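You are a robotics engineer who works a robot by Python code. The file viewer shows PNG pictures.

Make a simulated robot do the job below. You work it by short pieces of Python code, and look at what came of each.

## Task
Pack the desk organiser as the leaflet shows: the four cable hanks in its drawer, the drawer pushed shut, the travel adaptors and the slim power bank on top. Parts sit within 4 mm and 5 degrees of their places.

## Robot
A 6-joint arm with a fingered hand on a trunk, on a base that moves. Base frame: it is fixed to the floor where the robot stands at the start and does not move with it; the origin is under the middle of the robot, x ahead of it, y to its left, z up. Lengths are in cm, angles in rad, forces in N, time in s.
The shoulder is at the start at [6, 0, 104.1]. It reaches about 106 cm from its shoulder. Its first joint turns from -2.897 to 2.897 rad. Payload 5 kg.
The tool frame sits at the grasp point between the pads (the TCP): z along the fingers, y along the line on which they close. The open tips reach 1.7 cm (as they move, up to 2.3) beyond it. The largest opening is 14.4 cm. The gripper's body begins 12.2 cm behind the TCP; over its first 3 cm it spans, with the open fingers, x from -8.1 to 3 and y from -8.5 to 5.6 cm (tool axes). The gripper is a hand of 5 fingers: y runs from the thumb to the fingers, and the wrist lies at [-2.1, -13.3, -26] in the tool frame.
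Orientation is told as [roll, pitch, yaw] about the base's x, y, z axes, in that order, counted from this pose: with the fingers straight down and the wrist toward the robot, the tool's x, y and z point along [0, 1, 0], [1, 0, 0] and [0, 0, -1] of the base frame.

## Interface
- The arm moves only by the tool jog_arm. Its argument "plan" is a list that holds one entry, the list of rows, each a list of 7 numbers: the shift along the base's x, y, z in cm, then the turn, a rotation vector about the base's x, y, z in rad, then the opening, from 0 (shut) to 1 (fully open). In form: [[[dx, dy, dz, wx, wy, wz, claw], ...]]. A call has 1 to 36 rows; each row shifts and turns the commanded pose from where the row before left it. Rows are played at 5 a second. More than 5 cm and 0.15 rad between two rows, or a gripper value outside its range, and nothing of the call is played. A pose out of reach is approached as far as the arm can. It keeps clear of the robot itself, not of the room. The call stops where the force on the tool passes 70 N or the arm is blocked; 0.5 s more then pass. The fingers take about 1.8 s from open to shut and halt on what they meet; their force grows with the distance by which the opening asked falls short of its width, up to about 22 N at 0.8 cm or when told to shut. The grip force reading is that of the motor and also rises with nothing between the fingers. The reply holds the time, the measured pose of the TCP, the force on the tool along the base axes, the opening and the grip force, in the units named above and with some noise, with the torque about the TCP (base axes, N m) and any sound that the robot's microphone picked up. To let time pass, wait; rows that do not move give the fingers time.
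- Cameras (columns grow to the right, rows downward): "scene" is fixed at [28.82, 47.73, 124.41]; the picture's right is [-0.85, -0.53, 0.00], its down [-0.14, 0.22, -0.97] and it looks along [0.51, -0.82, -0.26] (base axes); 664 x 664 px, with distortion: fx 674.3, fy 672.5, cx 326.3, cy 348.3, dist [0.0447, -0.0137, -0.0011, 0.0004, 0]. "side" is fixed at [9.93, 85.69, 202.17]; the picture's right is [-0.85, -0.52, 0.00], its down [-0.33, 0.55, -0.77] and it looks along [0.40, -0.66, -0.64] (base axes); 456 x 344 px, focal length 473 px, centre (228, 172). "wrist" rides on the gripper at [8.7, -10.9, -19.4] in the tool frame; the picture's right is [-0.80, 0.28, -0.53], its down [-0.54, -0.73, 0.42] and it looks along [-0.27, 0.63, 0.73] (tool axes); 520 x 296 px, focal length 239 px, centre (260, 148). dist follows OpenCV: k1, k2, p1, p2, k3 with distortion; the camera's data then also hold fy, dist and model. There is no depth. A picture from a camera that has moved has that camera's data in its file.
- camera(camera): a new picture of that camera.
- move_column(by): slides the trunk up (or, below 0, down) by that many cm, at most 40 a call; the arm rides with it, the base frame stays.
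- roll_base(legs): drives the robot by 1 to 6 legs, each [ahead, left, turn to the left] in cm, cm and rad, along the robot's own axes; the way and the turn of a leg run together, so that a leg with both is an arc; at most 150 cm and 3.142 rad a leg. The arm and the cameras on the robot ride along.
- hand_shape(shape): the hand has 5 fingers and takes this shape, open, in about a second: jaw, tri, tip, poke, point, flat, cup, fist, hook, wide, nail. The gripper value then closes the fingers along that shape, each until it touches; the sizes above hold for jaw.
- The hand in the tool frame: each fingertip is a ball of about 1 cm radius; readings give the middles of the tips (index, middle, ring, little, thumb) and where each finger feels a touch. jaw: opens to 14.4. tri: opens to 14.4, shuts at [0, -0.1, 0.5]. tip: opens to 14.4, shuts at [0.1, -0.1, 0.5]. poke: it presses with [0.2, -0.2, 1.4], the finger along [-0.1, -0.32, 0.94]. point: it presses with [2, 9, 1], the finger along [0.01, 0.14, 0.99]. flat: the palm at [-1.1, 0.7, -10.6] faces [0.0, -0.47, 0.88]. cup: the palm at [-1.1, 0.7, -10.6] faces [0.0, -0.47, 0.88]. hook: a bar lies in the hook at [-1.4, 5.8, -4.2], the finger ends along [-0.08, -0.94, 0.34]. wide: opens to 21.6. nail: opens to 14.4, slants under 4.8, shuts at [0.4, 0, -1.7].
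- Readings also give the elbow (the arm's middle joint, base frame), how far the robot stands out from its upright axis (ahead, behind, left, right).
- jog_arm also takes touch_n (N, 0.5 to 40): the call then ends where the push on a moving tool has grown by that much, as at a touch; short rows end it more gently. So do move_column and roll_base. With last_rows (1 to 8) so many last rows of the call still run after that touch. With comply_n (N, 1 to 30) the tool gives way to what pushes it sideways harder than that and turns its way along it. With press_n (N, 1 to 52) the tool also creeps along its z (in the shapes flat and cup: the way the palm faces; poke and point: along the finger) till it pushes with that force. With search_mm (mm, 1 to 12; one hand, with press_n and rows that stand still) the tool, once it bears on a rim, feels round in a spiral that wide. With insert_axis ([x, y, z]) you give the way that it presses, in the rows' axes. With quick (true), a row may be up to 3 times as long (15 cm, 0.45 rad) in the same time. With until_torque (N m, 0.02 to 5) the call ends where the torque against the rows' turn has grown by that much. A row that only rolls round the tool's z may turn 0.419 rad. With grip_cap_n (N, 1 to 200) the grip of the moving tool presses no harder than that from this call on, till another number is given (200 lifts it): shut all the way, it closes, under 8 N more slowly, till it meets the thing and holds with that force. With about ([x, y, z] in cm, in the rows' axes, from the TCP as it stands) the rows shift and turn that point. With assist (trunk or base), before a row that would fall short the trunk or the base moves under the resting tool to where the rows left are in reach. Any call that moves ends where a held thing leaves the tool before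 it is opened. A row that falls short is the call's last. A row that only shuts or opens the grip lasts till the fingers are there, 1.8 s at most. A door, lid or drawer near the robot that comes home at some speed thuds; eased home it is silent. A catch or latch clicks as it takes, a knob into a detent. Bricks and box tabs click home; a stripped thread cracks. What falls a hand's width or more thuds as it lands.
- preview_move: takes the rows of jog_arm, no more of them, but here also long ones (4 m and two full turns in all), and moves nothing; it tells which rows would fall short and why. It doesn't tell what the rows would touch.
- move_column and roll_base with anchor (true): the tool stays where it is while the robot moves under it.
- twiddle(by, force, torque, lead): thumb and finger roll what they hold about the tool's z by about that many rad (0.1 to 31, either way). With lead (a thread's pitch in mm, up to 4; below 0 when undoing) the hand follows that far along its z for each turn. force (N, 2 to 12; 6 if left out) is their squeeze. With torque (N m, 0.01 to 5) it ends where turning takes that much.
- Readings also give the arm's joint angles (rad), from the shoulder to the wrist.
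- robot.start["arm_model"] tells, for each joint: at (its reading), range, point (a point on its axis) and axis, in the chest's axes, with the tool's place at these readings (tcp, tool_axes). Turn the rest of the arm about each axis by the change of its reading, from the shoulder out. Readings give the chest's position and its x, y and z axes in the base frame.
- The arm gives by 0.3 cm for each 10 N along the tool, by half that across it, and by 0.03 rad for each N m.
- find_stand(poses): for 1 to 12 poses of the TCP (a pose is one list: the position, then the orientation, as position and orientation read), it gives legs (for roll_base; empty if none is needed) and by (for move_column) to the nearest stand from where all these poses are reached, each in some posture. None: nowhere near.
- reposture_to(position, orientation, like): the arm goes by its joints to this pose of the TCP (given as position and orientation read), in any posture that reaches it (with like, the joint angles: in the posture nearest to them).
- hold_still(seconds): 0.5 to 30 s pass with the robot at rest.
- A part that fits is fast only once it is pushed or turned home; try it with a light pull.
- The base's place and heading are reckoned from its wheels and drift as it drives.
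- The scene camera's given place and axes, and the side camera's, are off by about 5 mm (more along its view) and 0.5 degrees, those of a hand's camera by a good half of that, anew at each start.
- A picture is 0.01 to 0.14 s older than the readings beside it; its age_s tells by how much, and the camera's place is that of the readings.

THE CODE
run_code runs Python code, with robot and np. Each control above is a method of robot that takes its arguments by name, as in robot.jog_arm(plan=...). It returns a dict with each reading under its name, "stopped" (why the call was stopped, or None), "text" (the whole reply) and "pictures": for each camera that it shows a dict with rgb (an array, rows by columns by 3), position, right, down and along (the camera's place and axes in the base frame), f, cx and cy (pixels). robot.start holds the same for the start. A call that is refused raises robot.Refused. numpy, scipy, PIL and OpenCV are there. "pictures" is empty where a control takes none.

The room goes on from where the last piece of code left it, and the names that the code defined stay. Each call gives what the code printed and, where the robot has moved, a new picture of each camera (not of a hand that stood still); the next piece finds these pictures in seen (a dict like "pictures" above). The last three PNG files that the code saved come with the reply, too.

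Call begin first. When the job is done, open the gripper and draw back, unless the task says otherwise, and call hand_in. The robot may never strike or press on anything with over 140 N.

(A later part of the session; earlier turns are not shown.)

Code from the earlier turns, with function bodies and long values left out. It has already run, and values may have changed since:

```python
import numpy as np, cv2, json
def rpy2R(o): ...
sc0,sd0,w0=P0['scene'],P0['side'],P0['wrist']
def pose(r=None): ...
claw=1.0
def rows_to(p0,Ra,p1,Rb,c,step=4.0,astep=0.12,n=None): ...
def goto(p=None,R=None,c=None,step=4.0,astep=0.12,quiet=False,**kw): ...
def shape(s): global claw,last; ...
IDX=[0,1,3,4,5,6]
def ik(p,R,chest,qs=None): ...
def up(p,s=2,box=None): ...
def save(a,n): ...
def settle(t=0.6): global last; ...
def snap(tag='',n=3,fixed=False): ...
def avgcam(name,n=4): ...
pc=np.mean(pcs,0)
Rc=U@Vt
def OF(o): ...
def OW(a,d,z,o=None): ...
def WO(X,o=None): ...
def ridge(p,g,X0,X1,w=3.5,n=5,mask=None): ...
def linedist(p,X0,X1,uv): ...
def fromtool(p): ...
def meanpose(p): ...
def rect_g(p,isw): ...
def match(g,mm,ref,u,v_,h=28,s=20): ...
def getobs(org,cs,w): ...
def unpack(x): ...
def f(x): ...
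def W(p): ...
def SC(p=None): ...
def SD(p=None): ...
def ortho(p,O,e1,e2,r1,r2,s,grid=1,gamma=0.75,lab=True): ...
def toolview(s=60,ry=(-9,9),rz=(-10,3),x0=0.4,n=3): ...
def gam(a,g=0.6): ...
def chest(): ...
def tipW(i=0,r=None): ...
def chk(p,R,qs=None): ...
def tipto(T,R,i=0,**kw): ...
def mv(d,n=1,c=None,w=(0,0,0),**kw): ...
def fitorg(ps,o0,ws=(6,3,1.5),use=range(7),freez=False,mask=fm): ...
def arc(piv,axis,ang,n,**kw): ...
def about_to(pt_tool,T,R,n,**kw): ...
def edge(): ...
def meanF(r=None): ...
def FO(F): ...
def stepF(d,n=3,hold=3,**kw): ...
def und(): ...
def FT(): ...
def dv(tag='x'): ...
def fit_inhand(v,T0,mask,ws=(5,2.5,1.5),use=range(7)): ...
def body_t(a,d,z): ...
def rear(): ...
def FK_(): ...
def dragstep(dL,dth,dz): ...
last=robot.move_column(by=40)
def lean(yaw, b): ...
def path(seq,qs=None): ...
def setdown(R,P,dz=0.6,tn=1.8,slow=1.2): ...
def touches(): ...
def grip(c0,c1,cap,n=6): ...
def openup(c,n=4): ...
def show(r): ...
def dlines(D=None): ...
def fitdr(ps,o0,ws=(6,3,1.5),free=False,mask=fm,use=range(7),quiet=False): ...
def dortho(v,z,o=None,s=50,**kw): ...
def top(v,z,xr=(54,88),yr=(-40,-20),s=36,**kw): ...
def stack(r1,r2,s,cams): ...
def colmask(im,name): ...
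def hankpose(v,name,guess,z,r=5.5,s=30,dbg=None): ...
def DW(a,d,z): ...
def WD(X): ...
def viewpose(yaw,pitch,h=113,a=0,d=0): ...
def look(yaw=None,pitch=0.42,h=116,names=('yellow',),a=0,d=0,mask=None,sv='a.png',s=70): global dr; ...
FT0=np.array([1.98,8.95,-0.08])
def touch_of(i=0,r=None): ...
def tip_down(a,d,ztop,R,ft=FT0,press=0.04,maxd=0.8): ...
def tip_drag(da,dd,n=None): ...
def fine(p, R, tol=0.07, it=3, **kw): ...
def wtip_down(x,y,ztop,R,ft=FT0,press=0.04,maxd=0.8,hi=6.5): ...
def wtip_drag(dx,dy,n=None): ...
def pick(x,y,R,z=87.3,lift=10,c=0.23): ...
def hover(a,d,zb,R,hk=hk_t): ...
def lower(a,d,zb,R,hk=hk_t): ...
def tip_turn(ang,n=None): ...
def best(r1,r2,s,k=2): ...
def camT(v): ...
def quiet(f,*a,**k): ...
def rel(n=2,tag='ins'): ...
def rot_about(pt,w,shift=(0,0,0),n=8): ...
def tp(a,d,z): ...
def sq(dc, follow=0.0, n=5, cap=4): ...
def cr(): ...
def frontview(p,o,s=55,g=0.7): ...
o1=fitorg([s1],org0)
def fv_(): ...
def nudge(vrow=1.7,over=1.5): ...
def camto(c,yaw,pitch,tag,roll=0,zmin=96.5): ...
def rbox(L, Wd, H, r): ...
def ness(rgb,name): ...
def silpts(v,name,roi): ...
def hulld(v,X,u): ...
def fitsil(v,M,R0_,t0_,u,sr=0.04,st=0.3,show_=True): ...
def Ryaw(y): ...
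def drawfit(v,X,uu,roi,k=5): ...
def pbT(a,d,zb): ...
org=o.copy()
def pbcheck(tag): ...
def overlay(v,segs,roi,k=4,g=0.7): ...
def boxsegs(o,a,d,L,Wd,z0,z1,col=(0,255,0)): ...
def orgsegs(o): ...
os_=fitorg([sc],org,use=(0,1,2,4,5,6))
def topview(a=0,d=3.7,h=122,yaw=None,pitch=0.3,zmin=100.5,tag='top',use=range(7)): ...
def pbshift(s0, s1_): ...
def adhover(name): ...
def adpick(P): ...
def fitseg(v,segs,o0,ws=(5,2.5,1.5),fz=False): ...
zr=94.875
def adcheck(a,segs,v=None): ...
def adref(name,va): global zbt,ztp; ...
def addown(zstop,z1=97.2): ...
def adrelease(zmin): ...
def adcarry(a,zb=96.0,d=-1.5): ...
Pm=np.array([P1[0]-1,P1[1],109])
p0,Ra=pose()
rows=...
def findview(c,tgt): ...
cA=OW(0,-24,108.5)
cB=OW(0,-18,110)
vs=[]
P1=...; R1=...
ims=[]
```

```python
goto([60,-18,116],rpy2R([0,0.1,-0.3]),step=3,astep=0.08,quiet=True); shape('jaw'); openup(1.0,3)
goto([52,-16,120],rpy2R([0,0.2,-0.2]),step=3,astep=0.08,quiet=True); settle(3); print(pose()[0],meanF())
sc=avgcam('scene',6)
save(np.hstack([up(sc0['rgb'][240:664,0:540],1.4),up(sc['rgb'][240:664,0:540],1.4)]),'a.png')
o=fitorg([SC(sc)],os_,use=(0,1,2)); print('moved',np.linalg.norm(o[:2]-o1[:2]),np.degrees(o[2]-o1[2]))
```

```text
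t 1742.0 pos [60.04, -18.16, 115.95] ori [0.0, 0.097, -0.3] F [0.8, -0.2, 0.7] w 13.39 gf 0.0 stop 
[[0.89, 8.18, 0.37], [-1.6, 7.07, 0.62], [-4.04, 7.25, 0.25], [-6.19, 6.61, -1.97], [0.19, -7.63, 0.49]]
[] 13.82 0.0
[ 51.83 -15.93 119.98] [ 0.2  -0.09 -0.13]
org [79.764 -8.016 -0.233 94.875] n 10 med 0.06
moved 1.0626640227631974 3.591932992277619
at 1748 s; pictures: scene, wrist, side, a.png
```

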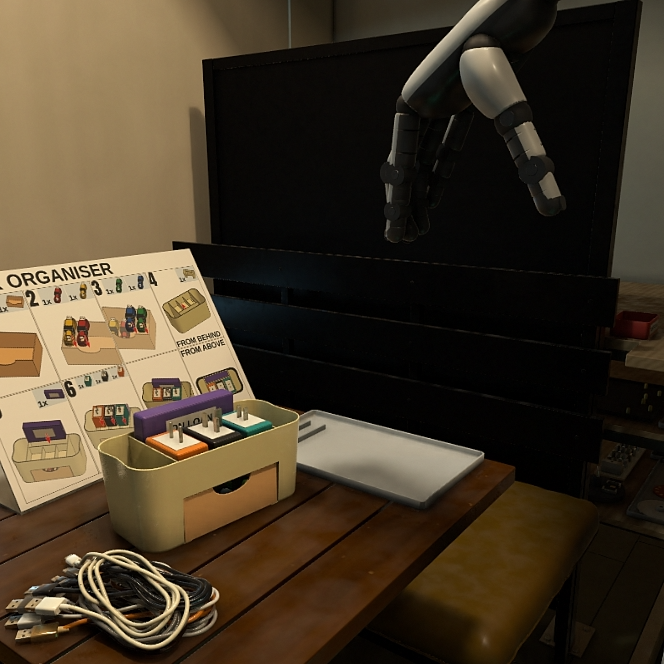

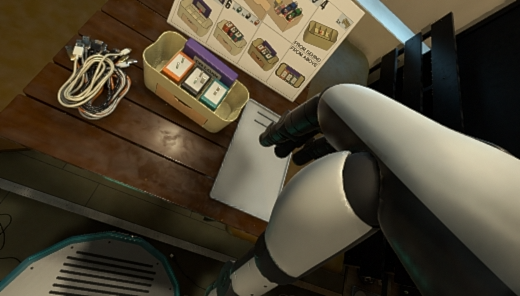

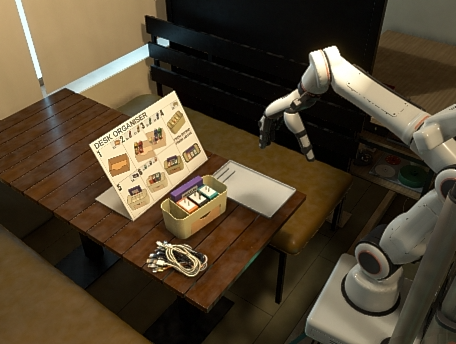

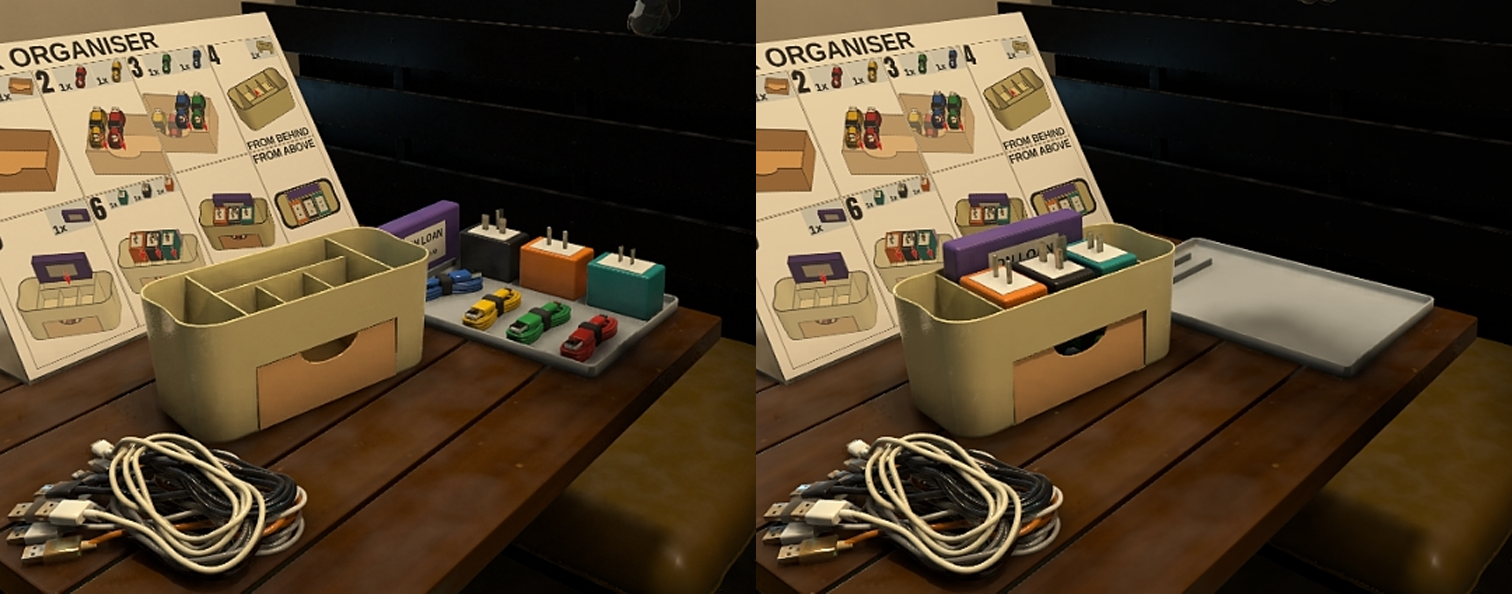

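Request:
hand_in()

```text
Handed in.
```

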